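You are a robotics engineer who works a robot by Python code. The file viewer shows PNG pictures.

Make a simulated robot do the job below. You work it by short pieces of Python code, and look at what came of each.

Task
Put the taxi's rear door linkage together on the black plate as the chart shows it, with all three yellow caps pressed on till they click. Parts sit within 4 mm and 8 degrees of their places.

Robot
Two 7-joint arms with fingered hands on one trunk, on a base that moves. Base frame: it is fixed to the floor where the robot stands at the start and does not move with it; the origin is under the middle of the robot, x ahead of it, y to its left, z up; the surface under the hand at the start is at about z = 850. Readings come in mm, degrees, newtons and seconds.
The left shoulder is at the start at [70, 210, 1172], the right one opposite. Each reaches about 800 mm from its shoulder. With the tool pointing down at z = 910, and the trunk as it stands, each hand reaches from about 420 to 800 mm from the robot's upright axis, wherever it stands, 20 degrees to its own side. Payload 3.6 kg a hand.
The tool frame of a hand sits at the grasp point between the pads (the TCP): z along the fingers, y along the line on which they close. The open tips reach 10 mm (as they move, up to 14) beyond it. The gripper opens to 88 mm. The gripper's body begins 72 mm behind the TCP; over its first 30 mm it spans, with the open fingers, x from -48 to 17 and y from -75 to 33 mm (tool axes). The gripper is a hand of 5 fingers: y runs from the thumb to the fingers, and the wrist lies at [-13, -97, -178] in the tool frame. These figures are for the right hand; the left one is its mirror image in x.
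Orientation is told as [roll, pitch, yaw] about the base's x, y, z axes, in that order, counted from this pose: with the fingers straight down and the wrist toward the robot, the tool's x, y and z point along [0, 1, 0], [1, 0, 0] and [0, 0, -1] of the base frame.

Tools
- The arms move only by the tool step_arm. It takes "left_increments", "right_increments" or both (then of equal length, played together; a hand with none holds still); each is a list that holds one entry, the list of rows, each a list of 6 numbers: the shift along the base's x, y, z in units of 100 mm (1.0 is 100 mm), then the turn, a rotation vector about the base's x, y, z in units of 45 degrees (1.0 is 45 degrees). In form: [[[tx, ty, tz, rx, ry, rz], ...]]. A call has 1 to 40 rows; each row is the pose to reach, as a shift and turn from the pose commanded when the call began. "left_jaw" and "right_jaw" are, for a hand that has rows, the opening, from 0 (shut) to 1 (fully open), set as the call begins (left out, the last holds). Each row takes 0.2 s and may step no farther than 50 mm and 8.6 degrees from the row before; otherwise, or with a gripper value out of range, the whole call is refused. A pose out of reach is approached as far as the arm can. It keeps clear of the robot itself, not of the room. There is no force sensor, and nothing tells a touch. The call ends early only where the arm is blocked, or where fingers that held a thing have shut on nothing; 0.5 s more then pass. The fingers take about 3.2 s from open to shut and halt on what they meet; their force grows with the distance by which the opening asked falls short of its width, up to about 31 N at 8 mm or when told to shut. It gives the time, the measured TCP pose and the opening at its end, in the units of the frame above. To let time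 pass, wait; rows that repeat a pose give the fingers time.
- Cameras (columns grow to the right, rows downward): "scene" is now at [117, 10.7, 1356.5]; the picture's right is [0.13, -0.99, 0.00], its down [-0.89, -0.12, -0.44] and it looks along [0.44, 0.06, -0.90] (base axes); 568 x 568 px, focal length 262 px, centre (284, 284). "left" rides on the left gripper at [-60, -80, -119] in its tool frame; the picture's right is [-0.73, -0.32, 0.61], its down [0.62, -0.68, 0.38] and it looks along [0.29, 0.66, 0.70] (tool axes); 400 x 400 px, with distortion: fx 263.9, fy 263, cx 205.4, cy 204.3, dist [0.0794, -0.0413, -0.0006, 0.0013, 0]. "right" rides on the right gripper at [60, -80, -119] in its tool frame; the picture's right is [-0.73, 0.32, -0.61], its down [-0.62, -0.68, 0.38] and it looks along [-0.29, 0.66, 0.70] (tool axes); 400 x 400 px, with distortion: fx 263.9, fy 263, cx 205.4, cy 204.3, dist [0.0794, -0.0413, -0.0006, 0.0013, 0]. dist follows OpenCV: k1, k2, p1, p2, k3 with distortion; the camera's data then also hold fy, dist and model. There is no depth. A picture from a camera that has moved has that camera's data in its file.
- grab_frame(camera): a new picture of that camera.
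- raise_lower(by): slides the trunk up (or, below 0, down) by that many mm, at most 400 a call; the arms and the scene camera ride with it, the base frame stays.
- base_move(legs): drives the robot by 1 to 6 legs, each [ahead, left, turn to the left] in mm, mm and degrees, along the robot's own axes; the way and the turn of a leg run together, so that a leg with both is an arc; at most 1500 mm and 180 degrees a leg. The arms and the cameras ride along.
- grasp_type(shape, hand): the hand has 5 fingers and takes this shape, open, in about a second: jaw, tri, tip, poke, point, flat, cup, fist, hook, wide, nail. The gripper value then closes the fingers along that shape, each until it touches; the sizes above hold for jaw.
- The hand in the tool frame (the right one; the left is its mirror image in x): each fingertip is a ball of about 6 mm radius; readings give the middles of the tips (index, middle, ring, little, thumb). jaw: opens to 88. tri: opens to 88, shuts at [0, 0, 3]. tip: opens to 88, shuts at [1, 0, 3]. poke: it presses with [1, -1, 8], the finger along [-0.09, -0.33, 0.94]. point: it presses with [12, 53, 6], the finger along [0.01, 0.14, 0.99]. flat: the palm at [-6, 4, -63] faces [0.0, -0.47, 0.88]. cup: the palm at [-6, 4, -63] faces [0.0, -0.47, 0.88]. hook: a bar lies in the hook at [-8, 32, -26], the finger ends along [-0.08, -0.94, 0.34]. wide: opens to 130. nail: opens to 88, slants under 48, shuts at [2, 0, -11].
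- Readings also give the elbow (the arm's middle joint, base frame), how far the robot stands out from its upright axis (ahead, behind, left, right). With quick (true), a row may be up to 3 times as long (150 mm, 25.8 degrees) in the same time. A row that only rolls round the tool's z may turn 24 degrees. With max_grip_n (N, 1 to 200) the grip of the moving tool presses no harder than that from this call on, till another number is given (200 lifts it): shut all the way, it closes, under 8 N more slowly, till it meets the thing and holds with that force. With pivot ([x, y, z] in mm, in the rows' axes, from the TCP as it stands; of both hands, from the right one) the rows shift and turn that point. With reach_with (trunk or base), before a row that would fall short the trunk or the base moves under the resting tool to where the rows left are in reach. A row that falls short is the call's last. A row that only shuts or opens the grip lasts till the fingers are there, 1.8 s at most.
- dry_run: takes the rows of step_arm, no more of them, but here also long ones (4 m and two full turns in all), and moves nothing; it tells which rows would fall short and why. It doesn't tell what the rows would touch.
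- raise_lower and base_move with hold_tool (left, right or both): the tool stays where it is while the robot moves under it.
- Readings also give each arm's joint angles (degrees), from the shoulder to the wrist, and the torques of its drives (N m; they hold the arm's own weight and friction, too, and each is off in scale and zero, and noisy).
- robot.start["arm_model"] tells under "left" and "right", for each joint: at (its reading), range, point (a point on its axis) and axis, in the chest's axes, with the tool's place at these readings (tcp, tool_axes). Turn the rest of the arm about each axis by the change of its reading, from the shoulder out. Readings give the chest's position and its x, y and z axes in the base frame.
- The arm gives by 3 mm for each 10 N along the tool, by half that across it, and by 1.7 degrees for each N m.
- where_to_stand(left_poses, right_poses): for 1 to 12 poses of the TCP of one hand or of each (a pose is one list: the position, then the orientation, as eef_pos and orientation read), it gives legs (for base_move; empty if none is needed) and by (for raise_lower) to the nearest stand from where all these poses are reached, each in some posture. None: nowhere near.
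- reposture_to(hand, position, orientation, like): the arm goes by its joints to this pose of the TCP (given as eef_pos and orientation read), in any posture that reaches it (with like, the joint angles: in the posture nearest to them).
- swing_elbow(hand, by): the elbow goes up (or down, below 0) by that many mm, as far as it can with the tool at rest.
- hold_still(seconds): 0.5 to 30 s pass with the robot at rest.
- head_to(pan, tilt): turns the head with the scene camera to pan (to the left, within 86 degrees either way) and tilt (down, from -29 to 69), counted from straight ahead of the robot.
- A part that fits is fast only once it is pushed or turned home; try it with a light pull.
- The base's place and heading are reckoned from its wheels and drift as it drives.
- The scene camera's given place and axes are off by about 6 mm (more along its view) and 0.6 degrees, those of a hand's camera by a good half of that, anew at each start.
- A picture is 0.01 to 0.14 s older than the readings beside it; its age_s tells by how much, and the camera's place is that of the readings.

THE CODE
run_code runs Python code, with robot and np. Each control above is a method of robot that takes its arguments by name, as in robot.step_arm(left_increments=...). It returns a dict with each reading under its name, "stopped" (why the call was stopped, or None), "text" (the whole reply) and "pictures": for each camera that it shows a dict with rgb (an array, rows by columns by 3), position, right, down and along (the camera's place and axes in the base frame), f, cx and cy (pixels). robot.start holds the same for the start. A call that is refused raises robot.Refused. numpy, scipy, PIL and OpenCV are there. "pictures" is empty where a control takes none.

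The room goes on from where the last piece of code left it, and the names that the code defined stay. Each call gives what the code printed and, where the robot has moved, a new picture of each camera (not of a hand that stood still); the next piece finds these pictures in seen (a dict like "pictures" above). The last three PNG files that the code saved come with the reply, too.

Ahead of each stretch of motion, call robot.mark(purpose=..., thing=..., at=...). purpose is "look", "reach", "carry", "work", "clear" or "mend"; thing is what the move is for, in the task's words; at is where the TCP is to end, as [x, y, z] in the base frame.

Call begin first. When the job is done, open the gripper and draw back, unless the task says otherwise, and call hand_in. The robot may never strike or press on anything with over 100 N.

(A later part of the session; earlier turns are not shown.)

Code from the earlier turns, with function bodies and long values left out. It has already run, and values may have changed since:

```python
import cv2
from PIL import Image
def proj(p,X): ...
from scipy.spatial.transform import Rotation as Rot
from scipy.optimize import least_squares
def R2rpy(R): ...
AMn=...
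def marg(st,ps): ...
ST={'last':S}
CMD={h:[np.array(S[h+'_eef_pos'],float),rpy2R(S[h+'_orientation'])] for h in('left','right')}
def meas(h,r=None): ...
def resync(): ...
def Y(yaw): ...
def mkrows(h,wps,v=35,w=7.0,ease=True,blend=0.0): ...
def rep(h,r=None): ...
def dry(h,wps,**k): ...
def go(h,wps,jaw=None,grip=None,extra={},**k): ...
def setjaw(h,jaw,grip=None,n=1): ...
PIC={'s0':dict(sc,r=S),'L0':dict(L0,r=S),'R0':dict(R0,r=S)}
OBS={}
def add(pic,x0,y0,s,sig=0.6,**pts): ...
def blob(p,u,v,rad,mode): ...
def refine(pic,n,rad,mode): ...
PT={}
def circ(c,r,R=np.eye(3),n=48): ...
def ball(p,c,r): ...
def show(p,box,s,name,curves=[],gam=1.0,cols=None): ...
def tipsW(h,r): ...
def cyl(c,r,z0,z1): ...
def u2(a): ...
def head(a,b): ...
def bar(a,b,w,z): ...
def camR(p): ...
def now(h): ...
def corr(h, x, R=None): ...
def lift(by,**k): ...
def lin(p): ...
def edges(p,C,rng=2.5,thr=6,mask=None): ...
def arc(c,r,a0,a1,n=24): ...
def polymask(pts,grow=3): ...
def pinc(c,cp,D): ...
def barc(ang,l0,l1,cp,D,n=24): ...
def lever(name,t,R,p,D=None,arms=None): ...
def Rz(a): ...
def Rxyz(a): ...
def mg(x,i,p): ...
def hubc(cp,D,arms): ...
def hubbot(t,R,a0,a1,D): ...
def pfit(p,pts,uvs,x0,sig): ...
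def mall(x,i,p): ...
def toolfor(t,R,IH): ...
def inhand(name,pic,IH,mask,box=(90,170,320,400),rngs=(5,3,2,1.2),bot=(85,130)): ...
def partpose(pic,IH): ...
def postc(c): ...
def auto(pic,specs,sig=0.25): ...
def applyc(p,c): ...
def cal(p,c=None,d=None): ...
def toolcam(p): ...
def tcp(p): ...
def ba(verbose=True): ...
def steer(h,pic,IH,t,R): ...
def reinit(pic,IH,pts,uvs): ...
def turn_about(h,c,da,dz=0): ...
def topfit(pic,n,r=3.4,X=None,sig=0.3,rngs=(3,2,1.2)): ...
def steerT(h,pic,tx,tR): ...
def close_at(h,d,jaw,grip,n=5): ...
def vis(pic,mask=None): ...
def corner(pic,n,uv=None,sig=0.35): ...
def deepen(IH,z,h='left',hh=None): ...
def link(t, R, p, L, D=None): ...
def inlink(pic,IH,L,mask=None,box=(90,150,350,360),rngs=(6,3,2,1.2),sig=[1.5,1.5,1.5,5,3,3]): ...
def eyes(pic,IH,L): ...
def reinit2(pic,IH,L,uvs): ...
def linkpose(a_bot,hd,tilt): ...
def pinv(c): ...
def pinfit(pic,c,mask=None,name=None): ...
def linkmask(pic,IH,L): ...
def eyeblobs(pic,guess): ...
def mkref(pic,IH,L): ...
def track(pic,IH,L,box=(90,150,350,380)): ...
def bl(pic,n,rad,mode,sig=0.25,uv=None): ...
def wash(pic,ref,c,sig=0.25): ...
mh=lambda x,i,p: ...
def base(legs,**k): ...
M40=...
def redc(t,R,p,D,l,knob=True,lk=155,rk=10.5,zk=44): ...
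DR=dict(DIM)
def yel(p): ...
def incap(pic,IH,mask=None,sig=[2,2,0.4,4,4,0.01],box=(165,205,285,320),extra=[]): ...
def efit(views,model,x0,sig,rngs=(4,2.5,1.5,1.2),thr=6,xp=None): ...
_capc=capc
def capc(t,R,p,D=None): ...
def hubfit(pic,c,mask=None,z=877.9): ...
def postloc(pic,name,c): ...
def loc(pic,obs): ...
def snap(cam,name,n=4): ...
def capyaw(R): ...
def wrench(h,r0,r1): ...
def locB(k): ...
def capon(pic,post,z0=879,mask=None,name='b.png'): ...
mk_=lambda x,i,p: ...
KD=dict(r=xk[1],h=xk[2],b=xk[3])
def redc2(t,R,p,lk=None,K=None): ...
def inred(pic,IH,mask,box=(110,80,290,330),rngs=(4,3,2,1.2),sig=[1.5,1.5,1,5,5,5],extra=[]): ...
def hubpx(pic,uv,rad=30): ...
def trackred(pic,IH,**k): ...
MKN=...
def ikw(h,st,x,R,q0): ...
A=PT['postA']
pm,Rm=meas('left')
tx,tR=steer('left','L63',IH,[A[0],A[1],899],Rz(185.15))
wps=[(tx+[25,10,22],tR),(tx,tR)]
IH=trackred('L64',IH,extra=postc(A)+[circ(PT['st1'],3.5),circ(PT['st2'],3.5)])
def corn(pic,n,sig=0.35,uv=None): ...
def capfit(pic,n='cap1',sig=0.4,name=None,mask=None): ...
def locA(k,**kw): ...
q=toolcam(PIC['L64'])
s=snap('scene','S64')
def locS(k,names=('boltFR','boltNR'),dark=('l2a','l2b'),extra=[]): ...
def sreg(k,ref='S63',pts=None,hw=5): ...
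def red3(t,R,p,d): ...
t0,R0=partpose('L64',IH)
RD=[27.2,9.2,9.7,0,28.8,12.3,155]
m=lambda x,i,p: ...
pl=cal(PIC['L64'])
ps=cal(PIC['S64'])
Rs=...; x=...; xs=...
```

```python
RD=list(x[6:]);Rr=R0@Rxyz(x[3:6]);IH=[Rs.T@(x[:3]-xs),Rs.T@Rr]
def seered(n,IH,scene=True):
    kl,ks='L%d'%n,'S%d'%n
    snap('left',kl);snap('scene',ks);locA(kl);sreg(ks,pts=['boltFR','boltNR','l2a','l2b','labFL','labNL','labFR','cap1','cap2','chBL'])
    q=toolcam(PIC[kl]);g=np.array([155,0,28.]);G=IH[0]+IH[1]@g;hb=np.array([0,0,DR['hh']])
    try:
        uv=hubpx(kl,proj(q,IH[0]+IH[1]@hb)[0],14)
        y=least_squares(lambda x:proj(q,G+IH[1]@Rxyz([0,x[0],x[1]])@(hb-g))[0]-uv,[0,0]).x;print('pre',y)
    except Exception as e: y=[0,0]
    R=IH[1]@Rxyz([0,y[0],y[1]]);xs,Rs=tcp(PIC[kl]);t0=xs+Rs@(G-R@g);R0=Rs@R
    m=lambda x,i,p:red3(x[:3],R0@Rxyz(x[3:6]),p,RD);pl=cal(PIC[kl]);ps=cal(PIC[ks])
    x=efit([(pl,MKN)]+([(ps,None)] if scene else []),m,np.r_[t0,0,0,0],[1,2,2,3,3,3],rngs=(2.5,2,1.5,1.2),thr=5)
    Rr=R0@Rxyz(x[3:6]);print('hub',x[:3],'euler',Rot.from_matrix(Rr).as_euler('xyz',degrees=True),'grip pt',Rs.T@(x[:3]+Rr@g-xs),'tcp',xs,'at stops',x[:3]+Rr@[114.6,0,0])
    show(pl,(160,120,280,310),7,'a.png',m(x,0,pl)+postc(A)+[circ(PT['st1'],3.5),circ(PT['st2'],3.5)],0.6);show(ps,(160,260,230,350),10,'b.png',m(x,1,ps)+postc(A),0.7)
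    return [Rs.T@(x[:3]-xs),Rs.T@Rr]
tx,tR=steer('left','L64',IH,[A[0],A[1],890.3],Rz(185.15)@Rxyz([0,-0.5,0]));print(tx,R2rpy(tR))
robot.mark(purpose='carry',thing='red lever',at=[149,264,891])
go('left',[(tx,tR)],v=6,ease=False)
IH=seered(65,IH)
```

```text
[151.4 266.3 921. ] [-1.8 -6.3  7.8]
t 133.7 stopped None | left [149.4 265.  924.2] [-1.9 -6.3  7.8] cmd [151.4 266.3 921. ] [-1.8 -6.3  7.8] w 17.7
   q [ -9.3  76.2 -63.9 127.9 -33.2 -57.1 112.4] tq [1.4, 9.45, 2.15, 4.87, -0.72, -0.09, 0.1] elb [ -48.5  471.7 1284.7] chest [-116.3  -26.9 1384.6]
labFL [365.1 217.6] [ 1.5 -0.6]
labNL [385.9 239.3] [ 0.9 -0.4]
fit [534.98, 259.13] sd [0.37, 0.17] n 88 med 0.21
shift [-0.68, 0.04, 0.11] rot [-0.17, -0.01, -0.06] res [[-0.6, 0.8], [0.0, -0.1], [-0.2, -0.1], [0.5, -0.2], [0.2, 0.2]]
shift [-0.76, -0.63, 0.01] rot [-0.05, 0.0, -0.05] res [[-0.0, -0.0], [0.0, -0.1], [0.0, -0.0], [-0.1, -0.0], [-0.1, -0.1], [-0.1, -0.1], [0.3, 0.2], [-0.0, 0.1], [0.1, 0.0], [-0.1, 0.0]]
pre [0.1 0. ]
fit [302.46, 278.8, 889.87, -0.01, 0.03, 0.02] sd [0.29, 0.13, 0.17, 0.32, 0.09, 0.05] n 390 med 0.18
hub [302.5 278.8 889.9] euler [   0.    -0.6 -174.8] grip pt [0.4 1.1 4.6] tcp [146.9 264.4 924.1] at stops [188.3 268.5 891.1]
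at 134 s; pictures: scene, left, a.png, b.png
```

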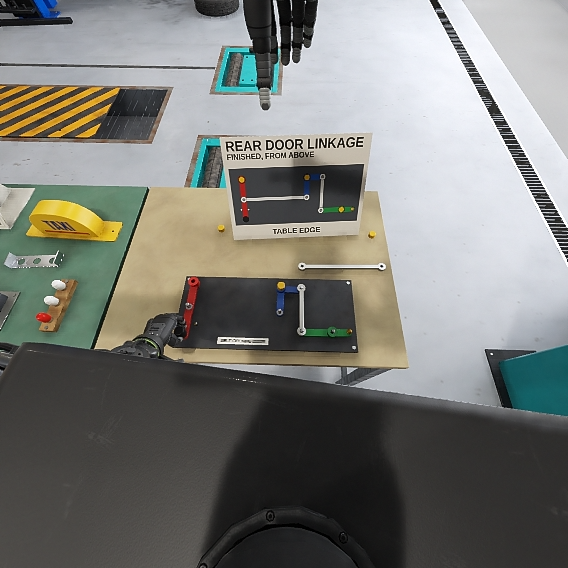

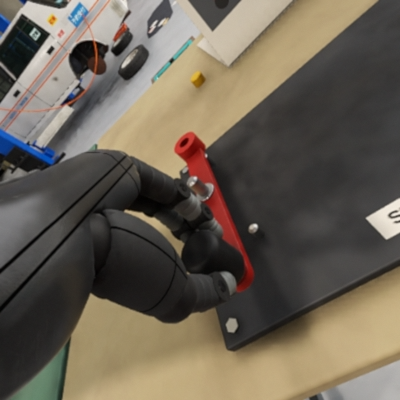

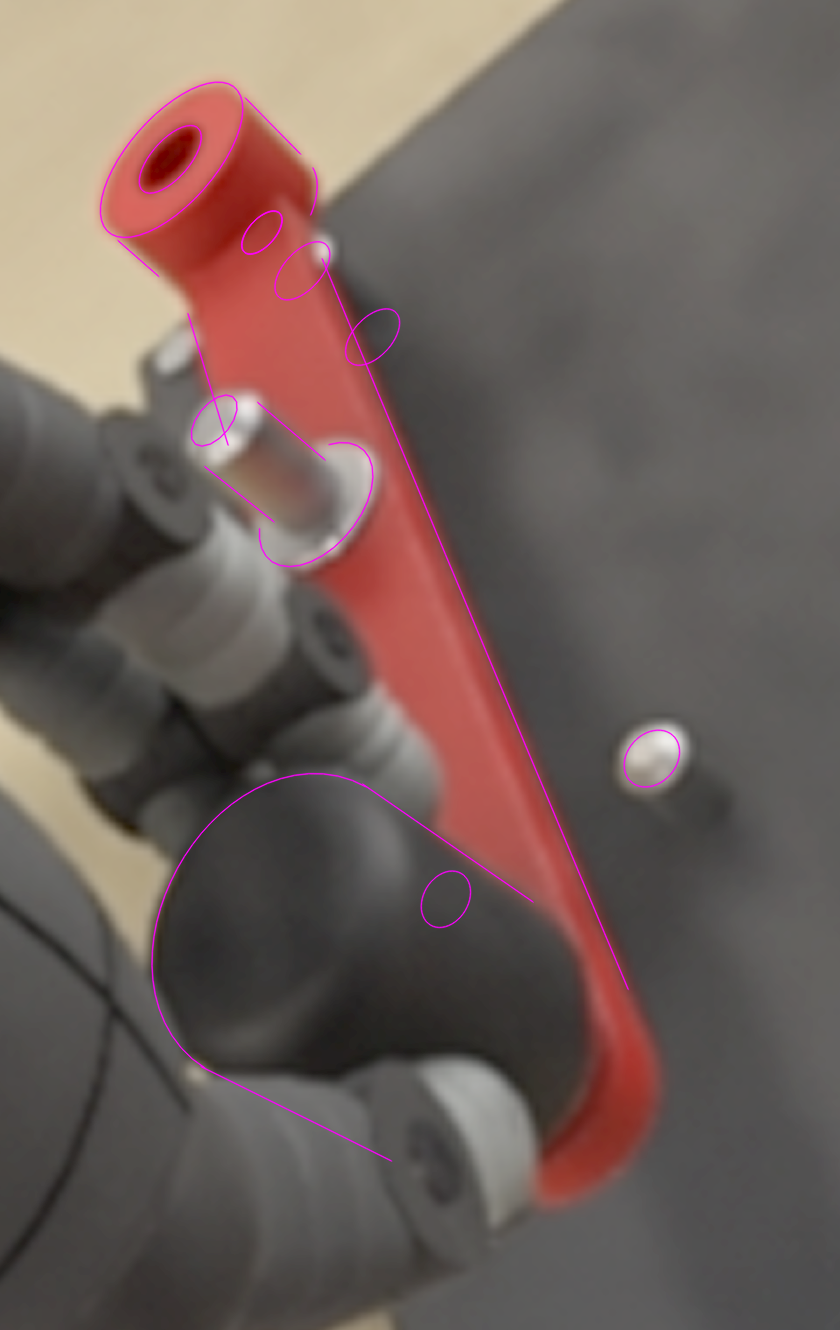

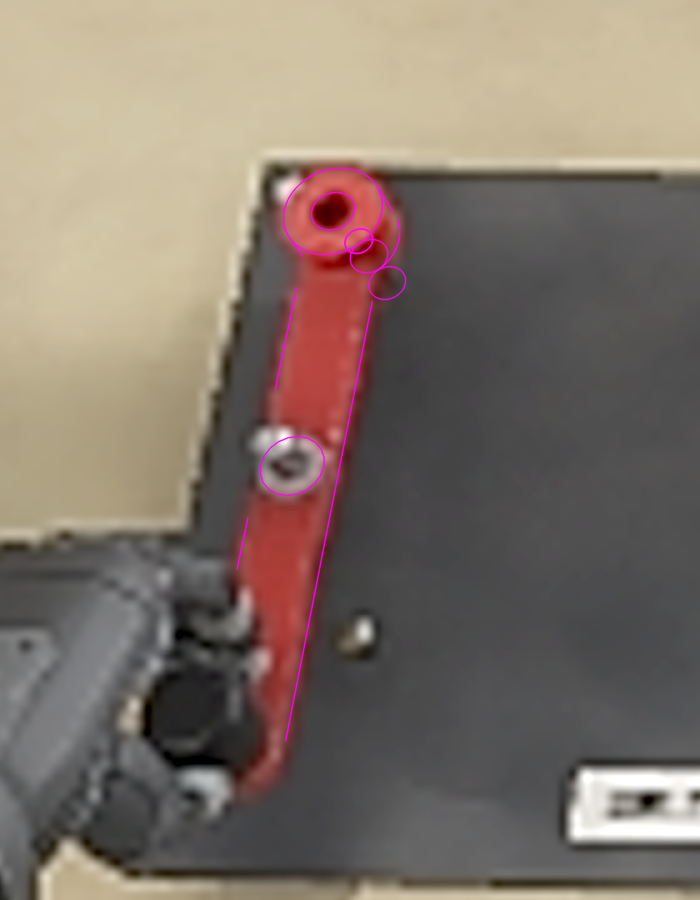

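```python
p0=CMD['left'][0]
go('left',[(p0+[0.5,-1.4,-1.0],None),(p0+[0.5,-1.4,-8.5],None)],v=2.5,ease=False)
IH=seered(66,IH)
```

```text
t 134.9 stopped None | left [150.3 263.8 915.3] [-1.9 -6.3  7.8] cmd [151.9 264.9 912.5] [-1.8 -6.3  7.8] w 17.7
   q [ -9.2  74.4 -63.9 125.9 -33.6 -56.4 112.1] tq [1.28, 8.37, 2.11, 4.68, -0.71, -0.15, 0.05] elb [ -46.6  470.1 1274.3] chest [-116.3  -26.9 1384.5]
labFL [360.5 214.1] [-0.1 -0.3]
labNL [382.  236.4] [-0.7 -0.2]
fit [533.6, 260.09] sd [0.38, 0.18] n 88 med 0.25
shift [-1.33, -0.51, 0.65] rot [-0.12, 0.01, -0.03] res [[-0.6, 0.9], [-0.1, -0.0], [-0.1, -0.1], [0.4, -0.2], [0.2, 0.1]]
shift [-0.71, -0.62, -0.02] rot [-0.05, 0.0, -0.06] res [[-0.0, -0.0], [0.0, -0.0], [0.0, 0.0], [-0.1, -0.0], [-0.1, -0.1], [-0.1, -0.1], [0.3, 0.2], [-0.0, 0.1], [0.0, 0.0], [-0.1, 0.1]]
pre [-0. -0.]
fit [304.04, 277.42, 880.49, -0.31, -0.08, 0.06] sd [0.28, 0.13, 0.17, 0.3, 0.09, 0.05] n 388 med 0.18
hub [304.  277.4 880.5] euler [  -0.3   -0.7 -174.8] grip pt [0.2 0.9 4.4] tcp [148.7 263.  914.5] at stops [189.9 267.  881.8]
at 135 s; pictures: scene, left, a.png, b.png
```

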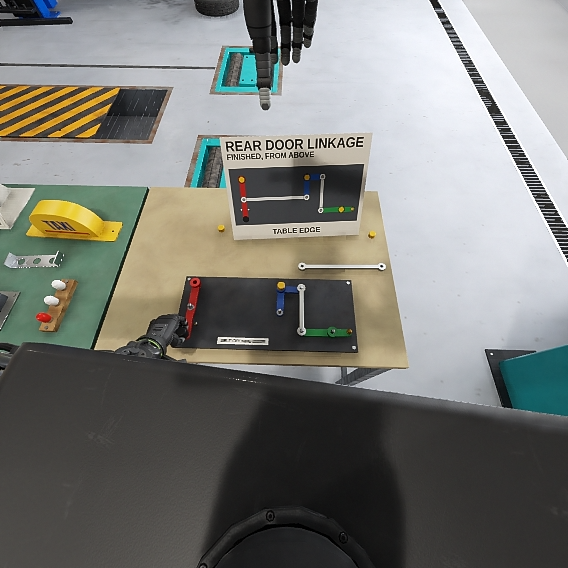

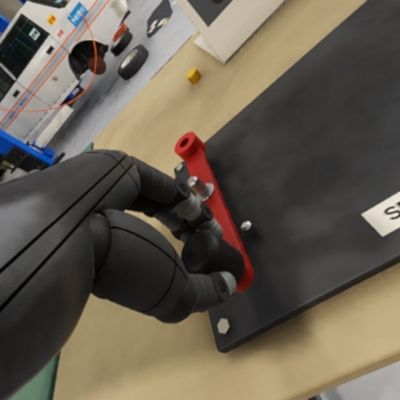

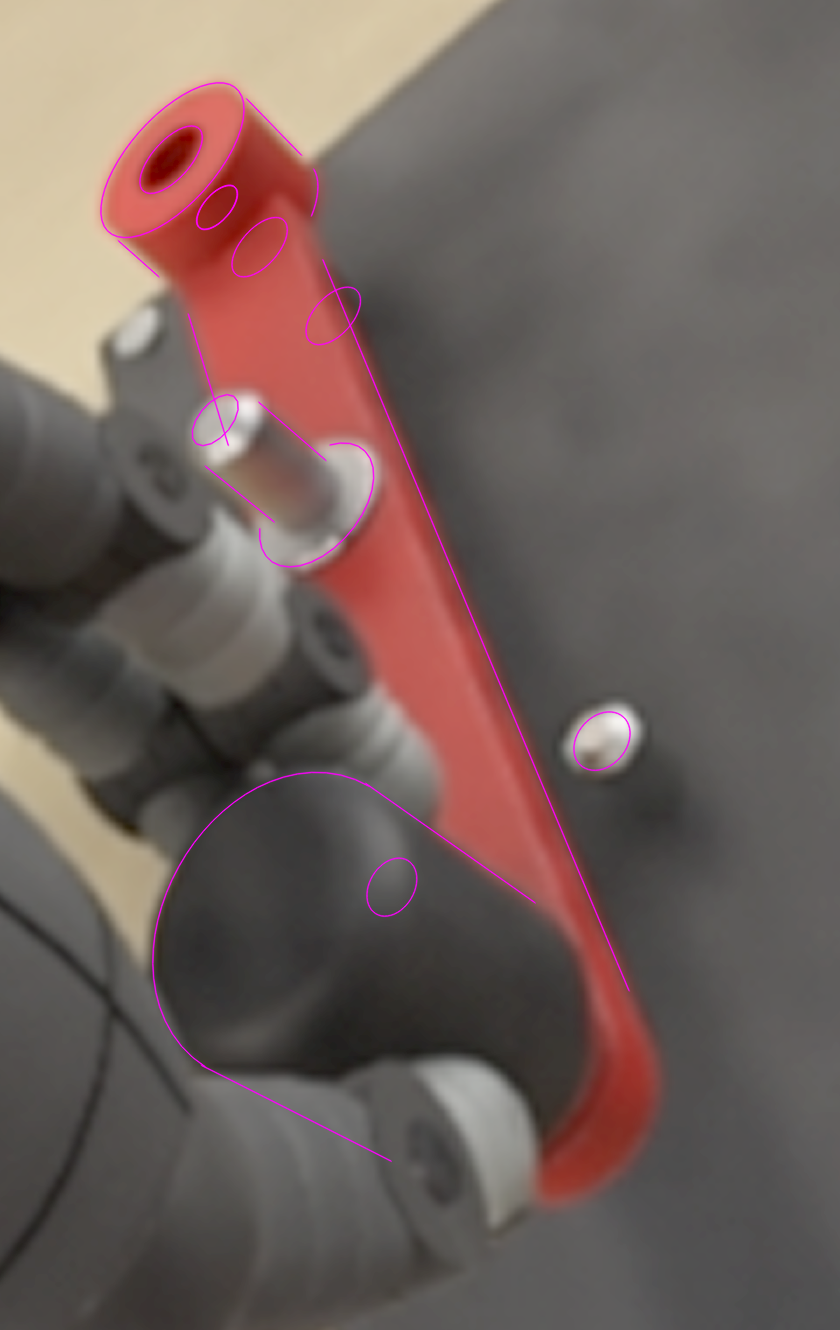

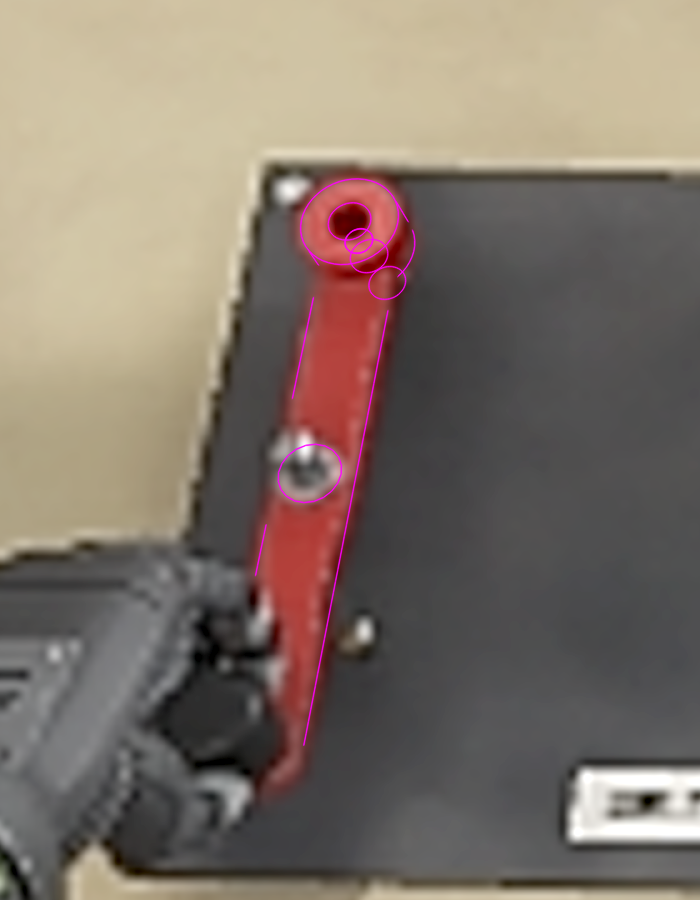

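```python
p0=CMD['left'][0]
go('left',[(p0+[-0.9,0,-1.5],None),(p0+[-1.0,0.1,-7.5],None)],v=2.6,ease=False)
IH=seered(67,IH)
```

```text
t 136.1 stopped None | left [148.8 264.2 908.1] [-1.9 -6.3  7.8] cmd [150.9 265.  905. ] [-1.8 -6.3  7.8] w 17.7
   q [ -9.3  73.4 -64.  124.5 -34.2 -56.  112.3] tq [1.66, 8.58, 2.26, 4.64, -0.69, -0.09, -0.04] elb [ -48.8  465.9 1266.7] chest [-116.3  -27.  1384.6]
labFL [356.2 208.2] [-1.3  0.5]
labNL [377.8 230.5] [-2.   0.6]
fit [534.4, 260.61] sd [0.39, 0.17] n 88 med 0.23
shift [-1.07, -1.17, 0.37] rot [-0.13, 0.05, -0.09] res [[-0.8, 1.1], [-0.0, -0.1], [-0.1, -0.1], [0.4, -0.2], [0.1, 0.2]]
shift [-0.77, -0.61, -0.01] rot [-0.05, 0.01, -0.06] res [[-0.0, -0.0], [0.0, -0.1], [0.0, 0.0], [-0.0, -0.0], [-0.1, -0.1], [-0.1, -0.1], [0.3, 0.2], [-0.0, 0.1], [0.0, 0.0], [-0.0, 0.1]]
pre [0.3 0. ]
fit [303.46, 277.46, 873.62, -0.22, -0.21, 0.05] sd [0.33, 0.14, 0.19, 0.32, 0.1, 0.06] n 360 med 0.19
hub [303.5 277.5 873.6] euler [  -0.4   -0.6 -174.7] grip pt [0.2 1.1 4.5] tcp [147.9 262.8 907.7] at stops [189.4 266.9 874.9]
at 136 s; pictures: scene, left, a.png, b.png
```

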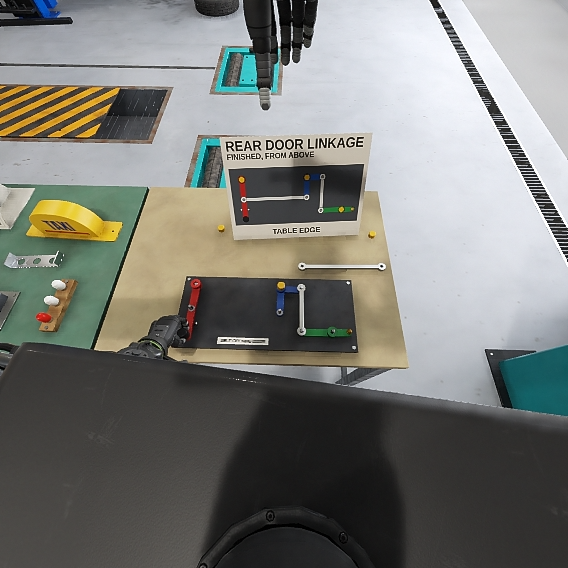

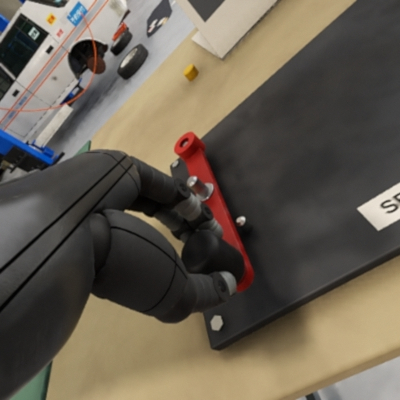

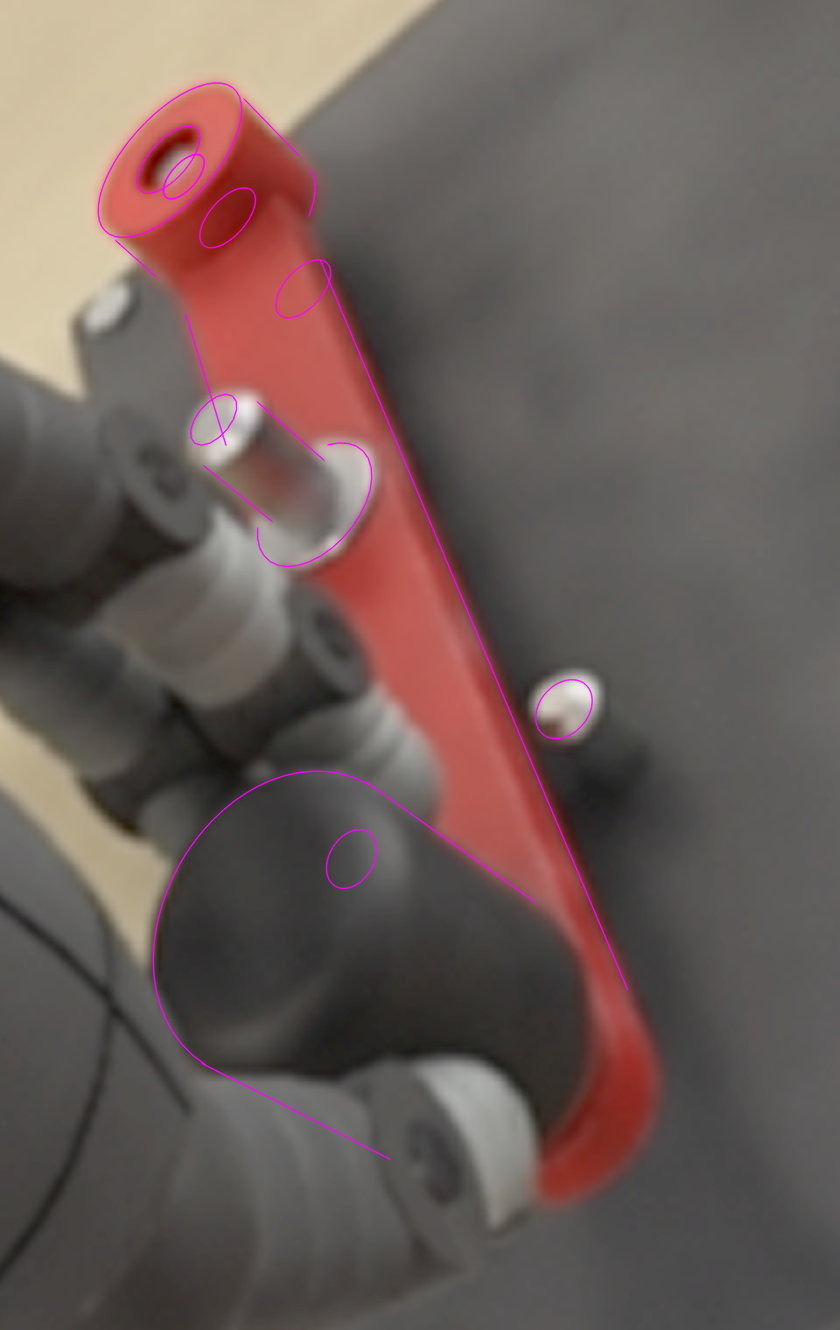

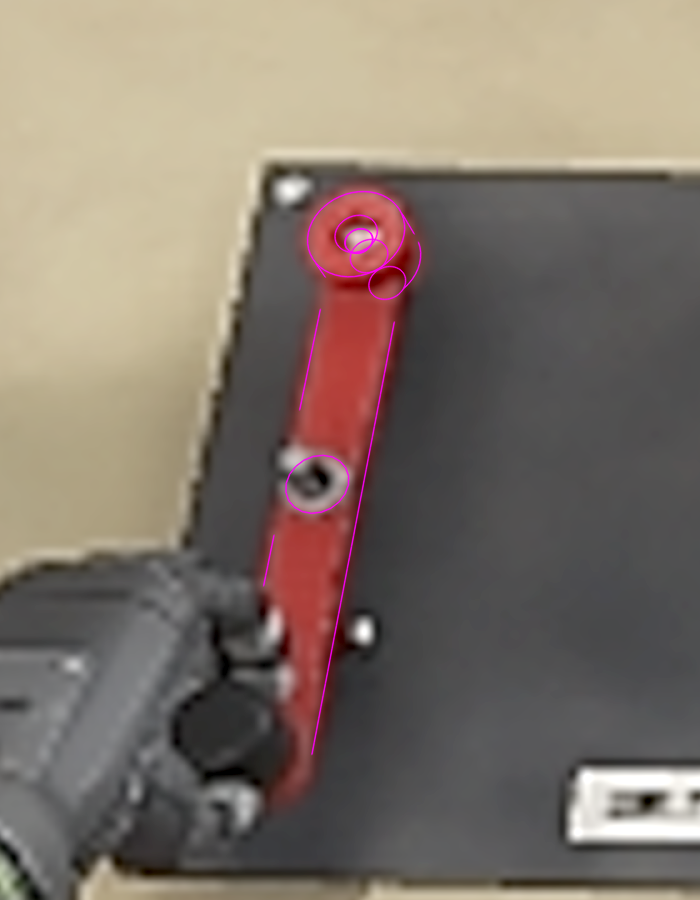

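```python
p0=CMD['left'][0];r0=ST['last']
go('left',[(p0+[-0.4,0.3,-3],None),(p0+[-0.5,0.3,-15],None)],v=3.1,ease=False);wrench('left',r0,ST['last'])
def locA(k,**kw):
    obs=bl(k,'boltNL',12,'b',0.3)+corn(k,'labFL')+corn(k,'labNL')+capfit(k)
    return loc(k,obs)
IH=seered(68,IH)
```

```text
t 137.4 stopped None | left [148.8 261.6 891.9] [-1.8 -6.4  7.7] cmd [150.4 265.3 890. ] [-1.8 -6.3  7.8] w 17.7
   q [ -9.5  71.  -64.1 121.3 -35.7 -54.9 112.8] tq [0.43, 8.55, 1.41, 4.78, -0.31, 0.05, 0.06] elb [ -52.3  460.9 1259.6] chest [-116.2  -27.  1384.6]
force on hand [2.2 0.4 0.5]
labFL [347.  195.8] [0.7 0. ]
labNL [369.3 218.2] [0.5 0.1]
fit [530.95, 259.73] sd [0.42, 0.18] n 85 med 0.25
shift [-0.93, -0.47, 0.44] rot [-0.04, -0.05, 0.07] res [[-0.2, -0.1], [-0.1, 0.0], [0.3, 0.0], [-0.1, 0.2]]
shift [-0.69, -0.79, -0.12] rot [-0.05, -0.0, -0.06] res [[0.0, -0.0], [0.0, -0.1], [0.0, 0.0], [-0.1, -0.0], [-0.0, -0.1], [-0.0, -0.1], [0.3, 0.2], [-0.0, 0.0], [0.0, 0.1], [-0.1, 0.0]]
pre [1.7 0.4]
fit [303.77, 277.8, 862.15, 0.04, -0.56, 0.03] sd [0.34, 0.14, 0.2, 0.32, 0.12, 0.06] n 344 med 0.23
hub [303.8 277.8 862.2] euler [  -0.6    0.7 -174.3] grip pt [0.1 1.1 4.2] tcp [147.7 261.8 892.4] at stops [189.8 266.4 860.8]
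at 137 s; pictures: scene, left, a.png, b.png
```

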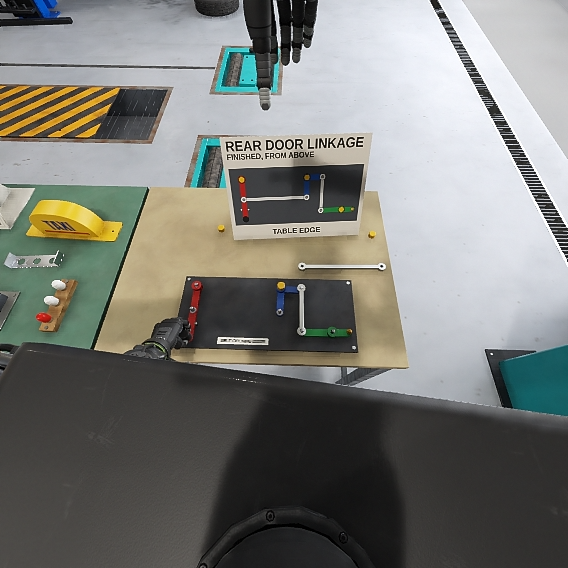

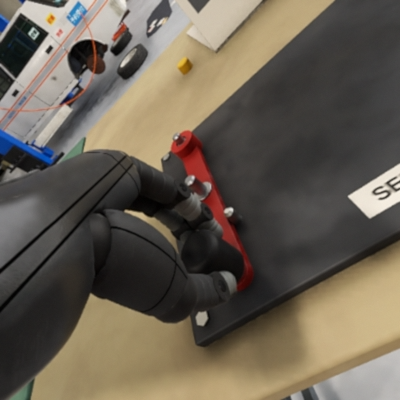

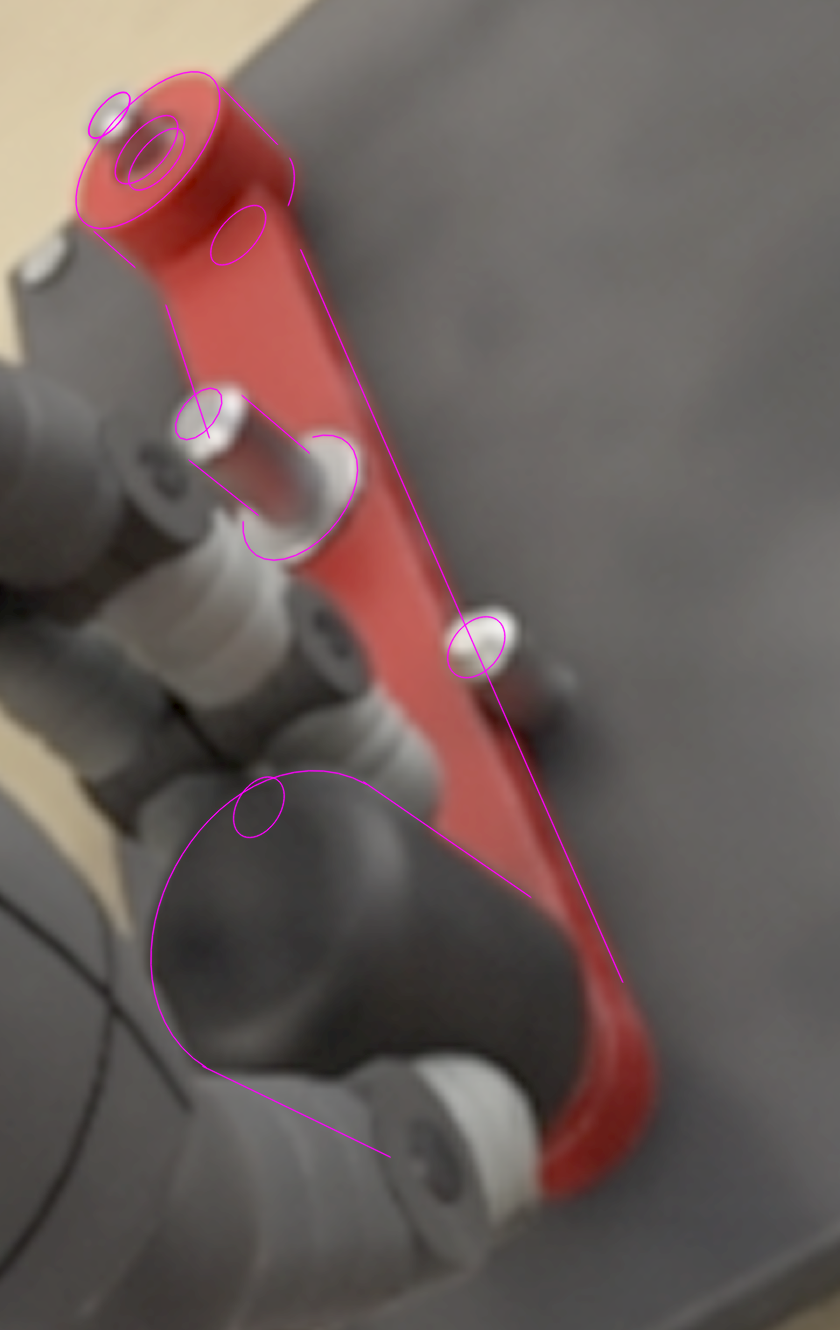

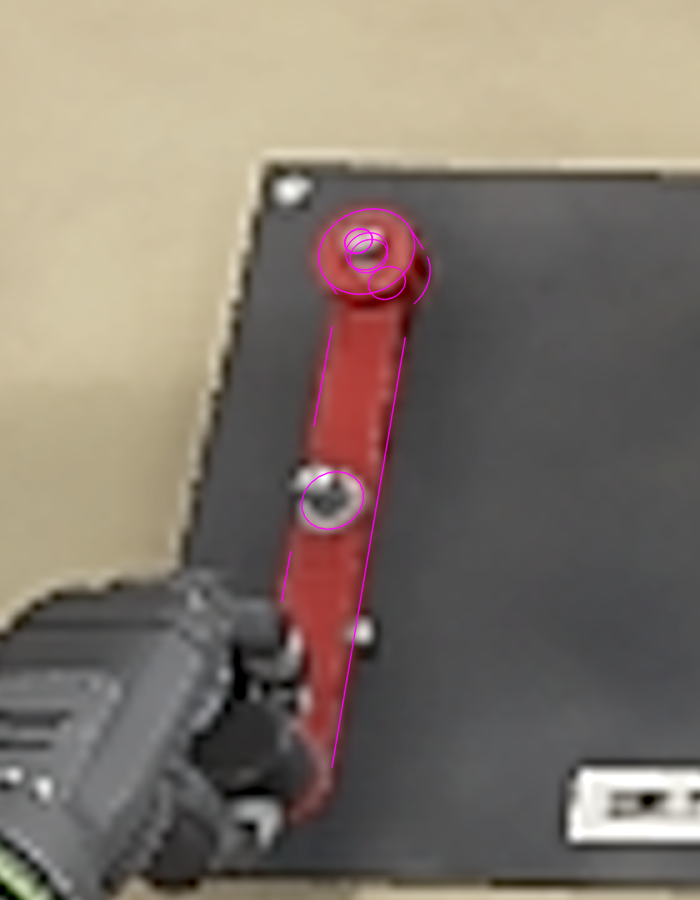

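```python
robot.mark(purpose='clear',thing='red lever',at=[150,262,940])
setjaw('left',46)
snap('left','L69');snap('scene','S69');locA('L69');sreg('S69',pts=['boltFR','boltNR','l2a','l2b','labFL','labNL','labFR','cap1','cap2','chBL'])
m=lambda x,i,p:red3(x[:3],Rz(185.15)@Rxyz(x[3:6]),p,RD);pl=cal(PIC['L69']);ps=cal(PIC['S69'])
x=efit([(pl,M40),(ps,None)],m,[303,277.4,860.5,0,0,0],[1,1,2,1,1,1],rngs=(2.5,2,1.5,1.2),thr=5)
show(pl,(160,120,280,310),7,'a.png',m(x,0,pl)+postc(A),0.6)
bx,by,th=ST['last']['robot x, y, heading']
for cz in(1385,1360,1340,1320,1300,1280):
    st=(bx,-27,th,cz)
    print(cz,[int(marg(st,ps)) for ps in [('left',531.3,260.5,861,8),('left',303,277.4,889,-40),('left',303,277.4,925,-40),('left',303,277.4,925,0)]],[int(marg(st,('right',568,-249,861,yw))) for yw in(-30,-15,0,15)],[int(marg(st,('right',209.9,-127.8,z,yw))) for z in(889,920) for yw in(20,50,80)])
```

```text
t 139.2 stopped None | left [148.8 262.3 892.2] [-1.9 -6.5  7.7] cmd [150.4 265.3 890. ] [-1.8 -6.3  7.8] w 46.5
   q [ -9.6  70.8 -64.1 121.1 -36.  -54.9 112.9] tq [1.21, 8.6, 1.67, 4.35, -0.44, -0.05, -0.01] elb [ -48.5  461.  1258.1] chest [-116.6  -27.2 1384.6]
   tips [[-8.3, 29.2, 4.5], [6.7, 28.8, 2.9], [20.9, -6.6, -47.3], [30.9, -6.1, -52.8], [-0.3, -29.9, 3.2]]
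boltNL BAD
labFL [345.6 195.3] [-1.5 -1.7]
labNL [367.5 217.3] [-2.2 -2.1]
fit [538.01, 260.93] sd [0.45, 0.18] n 85 med 0.28
shift [-1.89, -0.69, -0.23] rot [-0.14, 0.07, 0.01] res [[-0.2, -0.0], [0.2, 0.1], [0.0, 0.1]]
shift [-0.85, -0.87, -0.03] rot [-0.03, -0.01, -0.04] res [[-0.0, -0.0], [0.0, 0.0], [-0.0, 0.0], [-0.0, 0.0], [0.0, -0.2], [-0.0, -0.1], [0.3, 0.2], [-0.1, -0.0], [-0.0, 0.0], [-0.0, 0.1]]
fit [303.31, 277.65, 860.45, -0.15, -0.05, 0.55] sd [0.3, 0.13, 0.17, 0.32, 0.12, 0.07] n 330 med 0.21
1385 [24, 46, 42, 28] [0, 0, 0, 0] [27, 31, 32, 21, 25, 29]
1360 [38, 43, 40, 24] [0, 0, 0, 0] [22, 26, 30, 16, 21, 26]
1340 [37, 41, 37, 21] [0, 0, 0, 0] [18, 23, 27, 12, 17, 24]
1320 [32, 39, 34, 19] [13, 26, 26, 9] [15, 19, 26, 8, 14, 21]
1300 [28, 37, 32, 17] [23, 28, 31, 28] [11, 16, 23, 5, 11, 18]
1280 [24, 34, 29, 16] [23, 27, 32, 34] [7, 12, 20, 0, 8, 16]
at 139 s; pictures: scene, left, a.png
```

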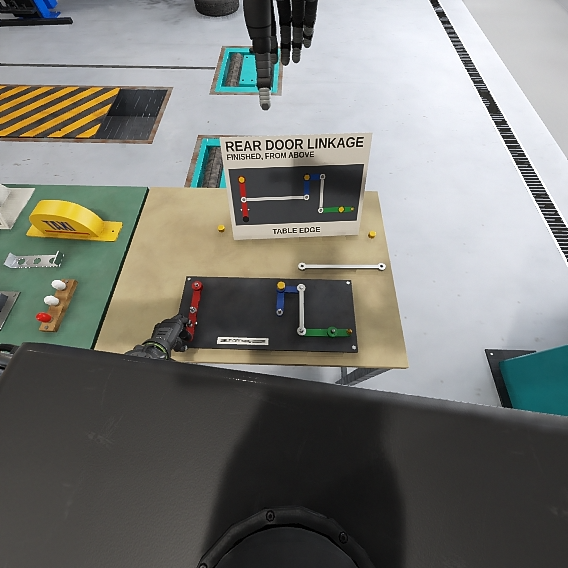

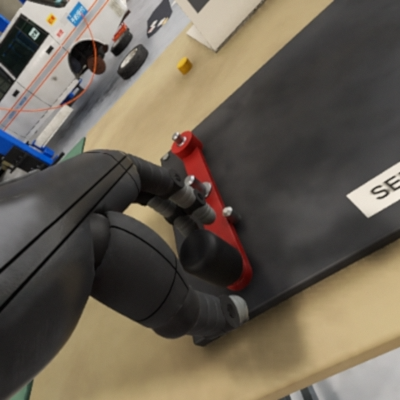

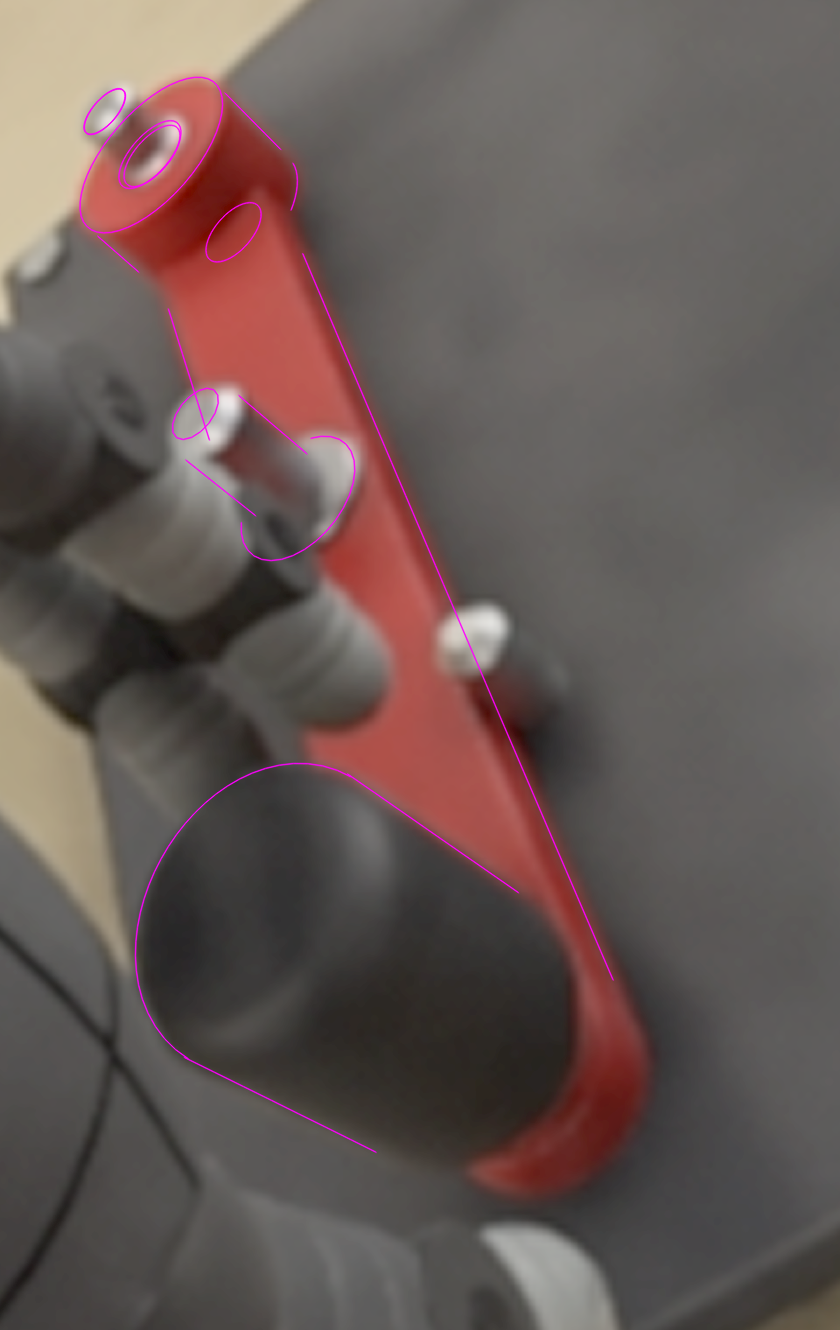

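```python
RP=np.r_[(np.array(x[:3])+Rz(185.15+x[5])@[75,0,0])[:2],887.1];print(RP)
def resample(rows,n):
    R=np.vstack([np.zeros(6),np.array(rows)]);s=np.linspace(0,len(rows),n+1)[1:]
    return [[float(np.interp(t,np.arange(len(R)),R[:,j])) for j in range(6)] for t in s]
def rows2(wl,wr,kl={},kr={},**k):
    a,pa,Ra=mkrows('left',wl,**{**k,**kl});b,pb,Rb=mkrows('right',wr,**{**k,**kr});n=max(len(a),len(b))
    return resample(a,n),resample(b,n),[pa,Ra],[pb,Rb]
def dry2(wl,wr,**k):
    a,b,_,_=rows2(wl,wr,**k);print(len(a),robot.dry_run(left_increments=[a],right_increments=[b])['text'])
def go2(wl,wr,jaw=None,grip=None,**k):
    a,b,cl,cr=rows2(wl,wr,**k);kw=dict(left_increments=[a],right_increments=[b])
    if jaw is not None:
        for h,j in zip(('left','right'),jaw):
            if j is not None: kw[h+'_jaw']=float(np.clip(j/88,0,1))
    if grip is not None: kw['max_grip_n']=grip
    r=robot.step_arm(**kw);ST['last']=r;CMD['left']=cl;CMD['right']=cr;rep('left');rep('right')
    if r['stopped'] or max(np.linalg.norm(meas(h)[0]-CMD[h][0]) for h in CMD)>7: print('!!',r['text'][:900])
    return r
CMD['right']=list(meas('right'));print(CMD['right'][0],R2rpy(CMD['right'][1]))
print(AMn['right']['rng'])
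wl=[(CMD['left'][0]+[-3,0,40],None),([200,266,965],None),([520,264,985],10)]
wr=[([500,-240,1100],-5),([553,-252,990],-5)]
dry2(wl,wr,blend=1.0)
q=np.array(ST['last']['right_joint angles']);st=(bx,-27,th,1385)
rows,_,_=mkrows('right',wr,blend=1.0)
for rw in rows:
    q,e,mg_,P=ikw('right',st,CMD['right'][0]+np.array(rw[:3])*100,Rot.from_rotvec(np.radians(np.array(rw[3:])*45)).as_matrix()@CMD['right'][1],q);print(q,round(e,1),round(mg_,1),P[3]+[bx,-27,1385])
```

```text
[228.7 270.2 887.1]
[ 350.    38.1 1405.4] [-0.1  0.1 -0.8]
[[ -66.  170.]
 [ -23.  147.]
 [-147.  147.]
 [   2.  144.]
 [-164.  164.]
 [ -81.   81.]
 [-172.  172.]]
19 every row is in reach
left fingertips at the last pose, as now bent (base frame): [[549.0, 260.0, 983.0], [546.0, 275.0, 984.0], [509.0, 282.0, 1034.0], [508.0, 291.0, 1040.0], [489.0, 257.0, 984.0]]
right fingertips at the last pose, as now bent (base frame): [[601.0, -254.0, 989.0], [601.0, -268.0, 988.0], [600.0, -282.0, 991.0], [596.0, -295.0, 1007.0], [502.0, -250.0, 990.0]]
[ 140.9    6.1 -110.9   95.6  -77.1   70.   -95.6] 0.0 11.0 [ 154.  -245.1 1617.8]
[ 139.1    8.3 -111.9   98.1  -80.    69.   -94.4] 0.0 12.0 [ 161.3 -257.1 1610.7]
[ 136.1   11.6 -113.3  101.3  -84.7   67.8  -93. ] 0.0 13.2 [ 172.2 -274.9 1597.8]
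[ 132.9   14.9 -114.5  103.8  -89.6   66.9  -91.9] 0.0 14.1 [ 182.3 -292.7 1582.9]
[ 129.4   18.2 -115.6  105.6  -94.5   66.3  -91.4] 0.0 14.7 [ 191.4 -310.4 1565.8]
[ 125.7   21.6 -116.3  106.8  -99.5   65.8  -91.4] 0.0 15.2 [ 199.2 -327.9 1546.6]
[ 121.6   24.9 -116.6  107.3 -104.4   65.4  -92. ] 0.0 15.6 [ 205.2 -345.2 1525.4]
[ 117.2   28.3 -116.4  107.  -109.1   65.   -93.2] 0.0 16.0 [ 209.3 -362.  1502.5]
[ 112.5   31.6 -115.6  106.1 -113.5   64.4  -95. ] 0.0 16.6 [ 211.2 -377.6 1478.6]
[ 107.6   34.6 -114.2  104.6 -117.5   63.5  -97.4] 0.0 17.5 [ 210.9 -391.6 1454.5]
[ 102.6   37.2 -112.4  102.3 -121.1   62.2 -100.2] 0.0 18.8 [ 208.9 -403.5 1430.9]
[  97.6   39.4 -110.3   99.3 -124.1   60.4 -103.2] 0.0 20.6 [ 205.8 -412.8 1408.7]
[  92.8   41.  -108.2   95.7 -126.4   57.9 -106.4] 0.0 23.1 [ 202.2 -419.5 1388.4]
[  88.4   41.5 -106.3   91.1 -128.1   54.9 -109.4] 0.0 26.1 [ 200.3 -421.5 1369.9]
[  84.2   40.1 -105.1   85.2 -129.3   51.4 -111.6] 0.0 29.6 [ 203.1 -415.2 1352.1]
[  80.5   37.1 -104.7   77.9 -129.8   47.4 -113.4] 0.0 33.6 [ 209.3 -401.6 1334.5]
[  77.1   33.3 -104.8   69.3 -129.2   42.8 -115.8] 0.0 34.8 [ 215.9 -383.9 1317.3]
[  75.    30.2 -105.2   62.6 -127.7   39.4 -118.1] 0.0 36.3 [ 220.1 -369.4 1305.7]
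[  74.    28.5 -105.5   58.9 -126.6   37.6 -119.6] 0.0 37.4 [ 222.2 -361.1 1299.6]
at 139 s; pictures: scene
```

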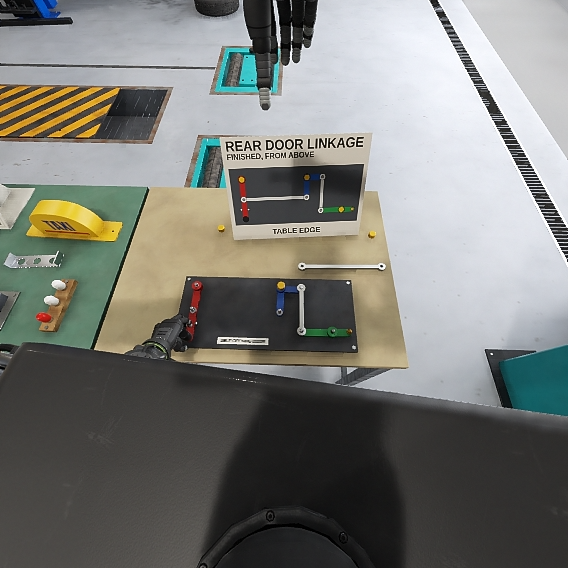

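```python
robot.mark(purpose='reach',thing='yellow caps',at=[568,-249,861])
ST['last']=robot.grasp_type(shape='tri',hand='right')
wl=[(CMD['left'][0]+[-3,0,45],None),([200,266,968],None),([522,262,985],10)]
wr=[([500,-240,1100],-5),([556,-250,988],-5)]
go2(wl,wr,jaw=(42,42),blend=0.8,v=38)
snap('left','L70');snap('right','R70');snap('scene','S70');print(ST['last']['left_fingertips'],ST['last']['right_fingertips'])
```

```text
t 144.9 stopped None | left [519.9 261.3 988.9] [ 0.  -0.3  9.7] cmd [522. 262. 985.] [ 0.  0. 10.] w 40.9
   q [ 46.6  40.1 -56.9  71.8  33.4 -52.8  45.2] tq [8.98, 5.01, 3.96, 3.3, -0.28, 0.38, -0.02] elb [ 147.4  357.4 1224. ] chest [-114.9  -28.9 1383.3]
t 144.9 stopped None | right [ 557.  -251.5  989.9] [-0.1 -0.1 -4.8] cmd [ 556. -250.  988.] [ 0.  0. -5.] w 40.7
   q [  82.2   25.  -123.4   58.  -118.1   30.2 -112.5] tq [16.32, 0.78, 4.17, -1.08, -0.37, 0.0, 0.04] elb [ 229.8 -348.8 1328.8] chest [-114.9  -28.9 1383.3]
[[-7.0, 26.7, 3.5], [7.1, 26.2, 3.8], [20.4, -6.0, -46.5], [30.8, -5.8, -52.3], [-0.5, -28.3, 2.2]] [[6.7, 25.9, 3.3], [-7.0, 26.8, 3.0], [-21.1, -5.7, -46.8], [-30.7, -6.9, -52.2], [0.0, -26.5, 2.2]]
at 145 s; pictures: scene, right, left
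```

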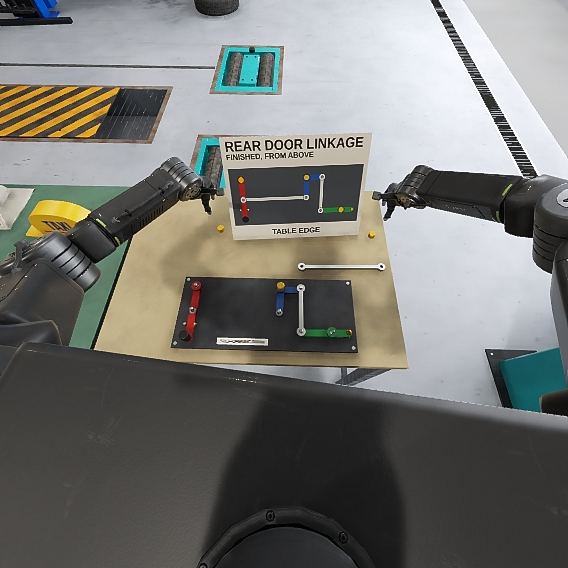

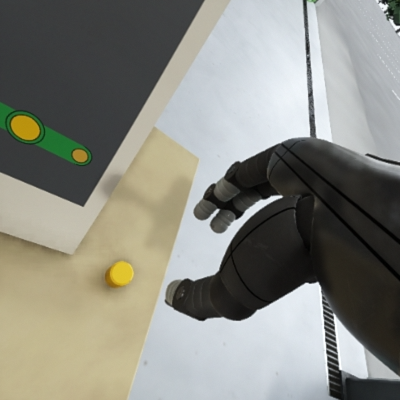

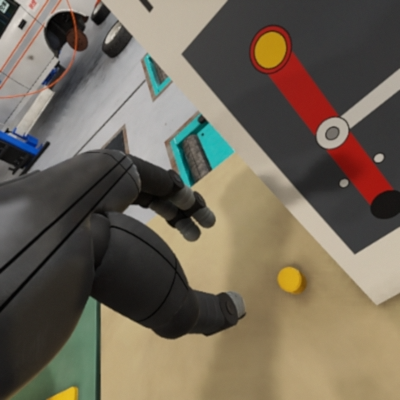

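```python
def toolplane(k,xx=10,s=6):
    q=toolcam(PIC[k]);sg=1 if PIC[k]['cam']=='right' else -1
    ys,zs=np.meshgrid(np.arange(-70,70,1/s),np.arange(-125,25,1/s));P=np.stack([sg*xx+0*ys,ys,zs],-1).reshape(-1,3)
    uv=proj(q,P).reshape(*ys.shape,2).astype(np.float32);im=cv2.remap(q['rgb'],uv[...,0],uv[...,1],cv2.INTER_CUBIC)
    return (255*(im/255.)**0.6).astype(np.uint8)
a=toolplane('L70');b=toolplane('R70')
e=cv2.Canny(cv2.GaussianBlur(a,(0,0),2),10,30)>0;c=b.copy();c[e]=(255,0,255)
Image.fromarray(np.hstack([a,c])).save('a.png')
capfit('L70','cap1',name='b.png');capfit('R70','cap2',name='c.png')
print(sorted(set(k for k,n in OBS)))
```

```text
fit [532.69, 260.91] sd [0.09, 0.09] n 76 med 0.21
fit [569.22, -249.47] sd [0.09, 0.08] n 83 med 0.23
['L0', 'L1', 'L10', 'L11', 'L12', 'L13', 'L14', 'L17', 'L18', 'L19', 'L2', 'L20', 'L21', 'L22', 'L23', 'L24', 'L26', 'L3', 'L5', 'L6', 'L7', 'L8', 'L9', 'R0', 's0', 's2']
at 145 s; pictures: a.png, b.png, c.png
```

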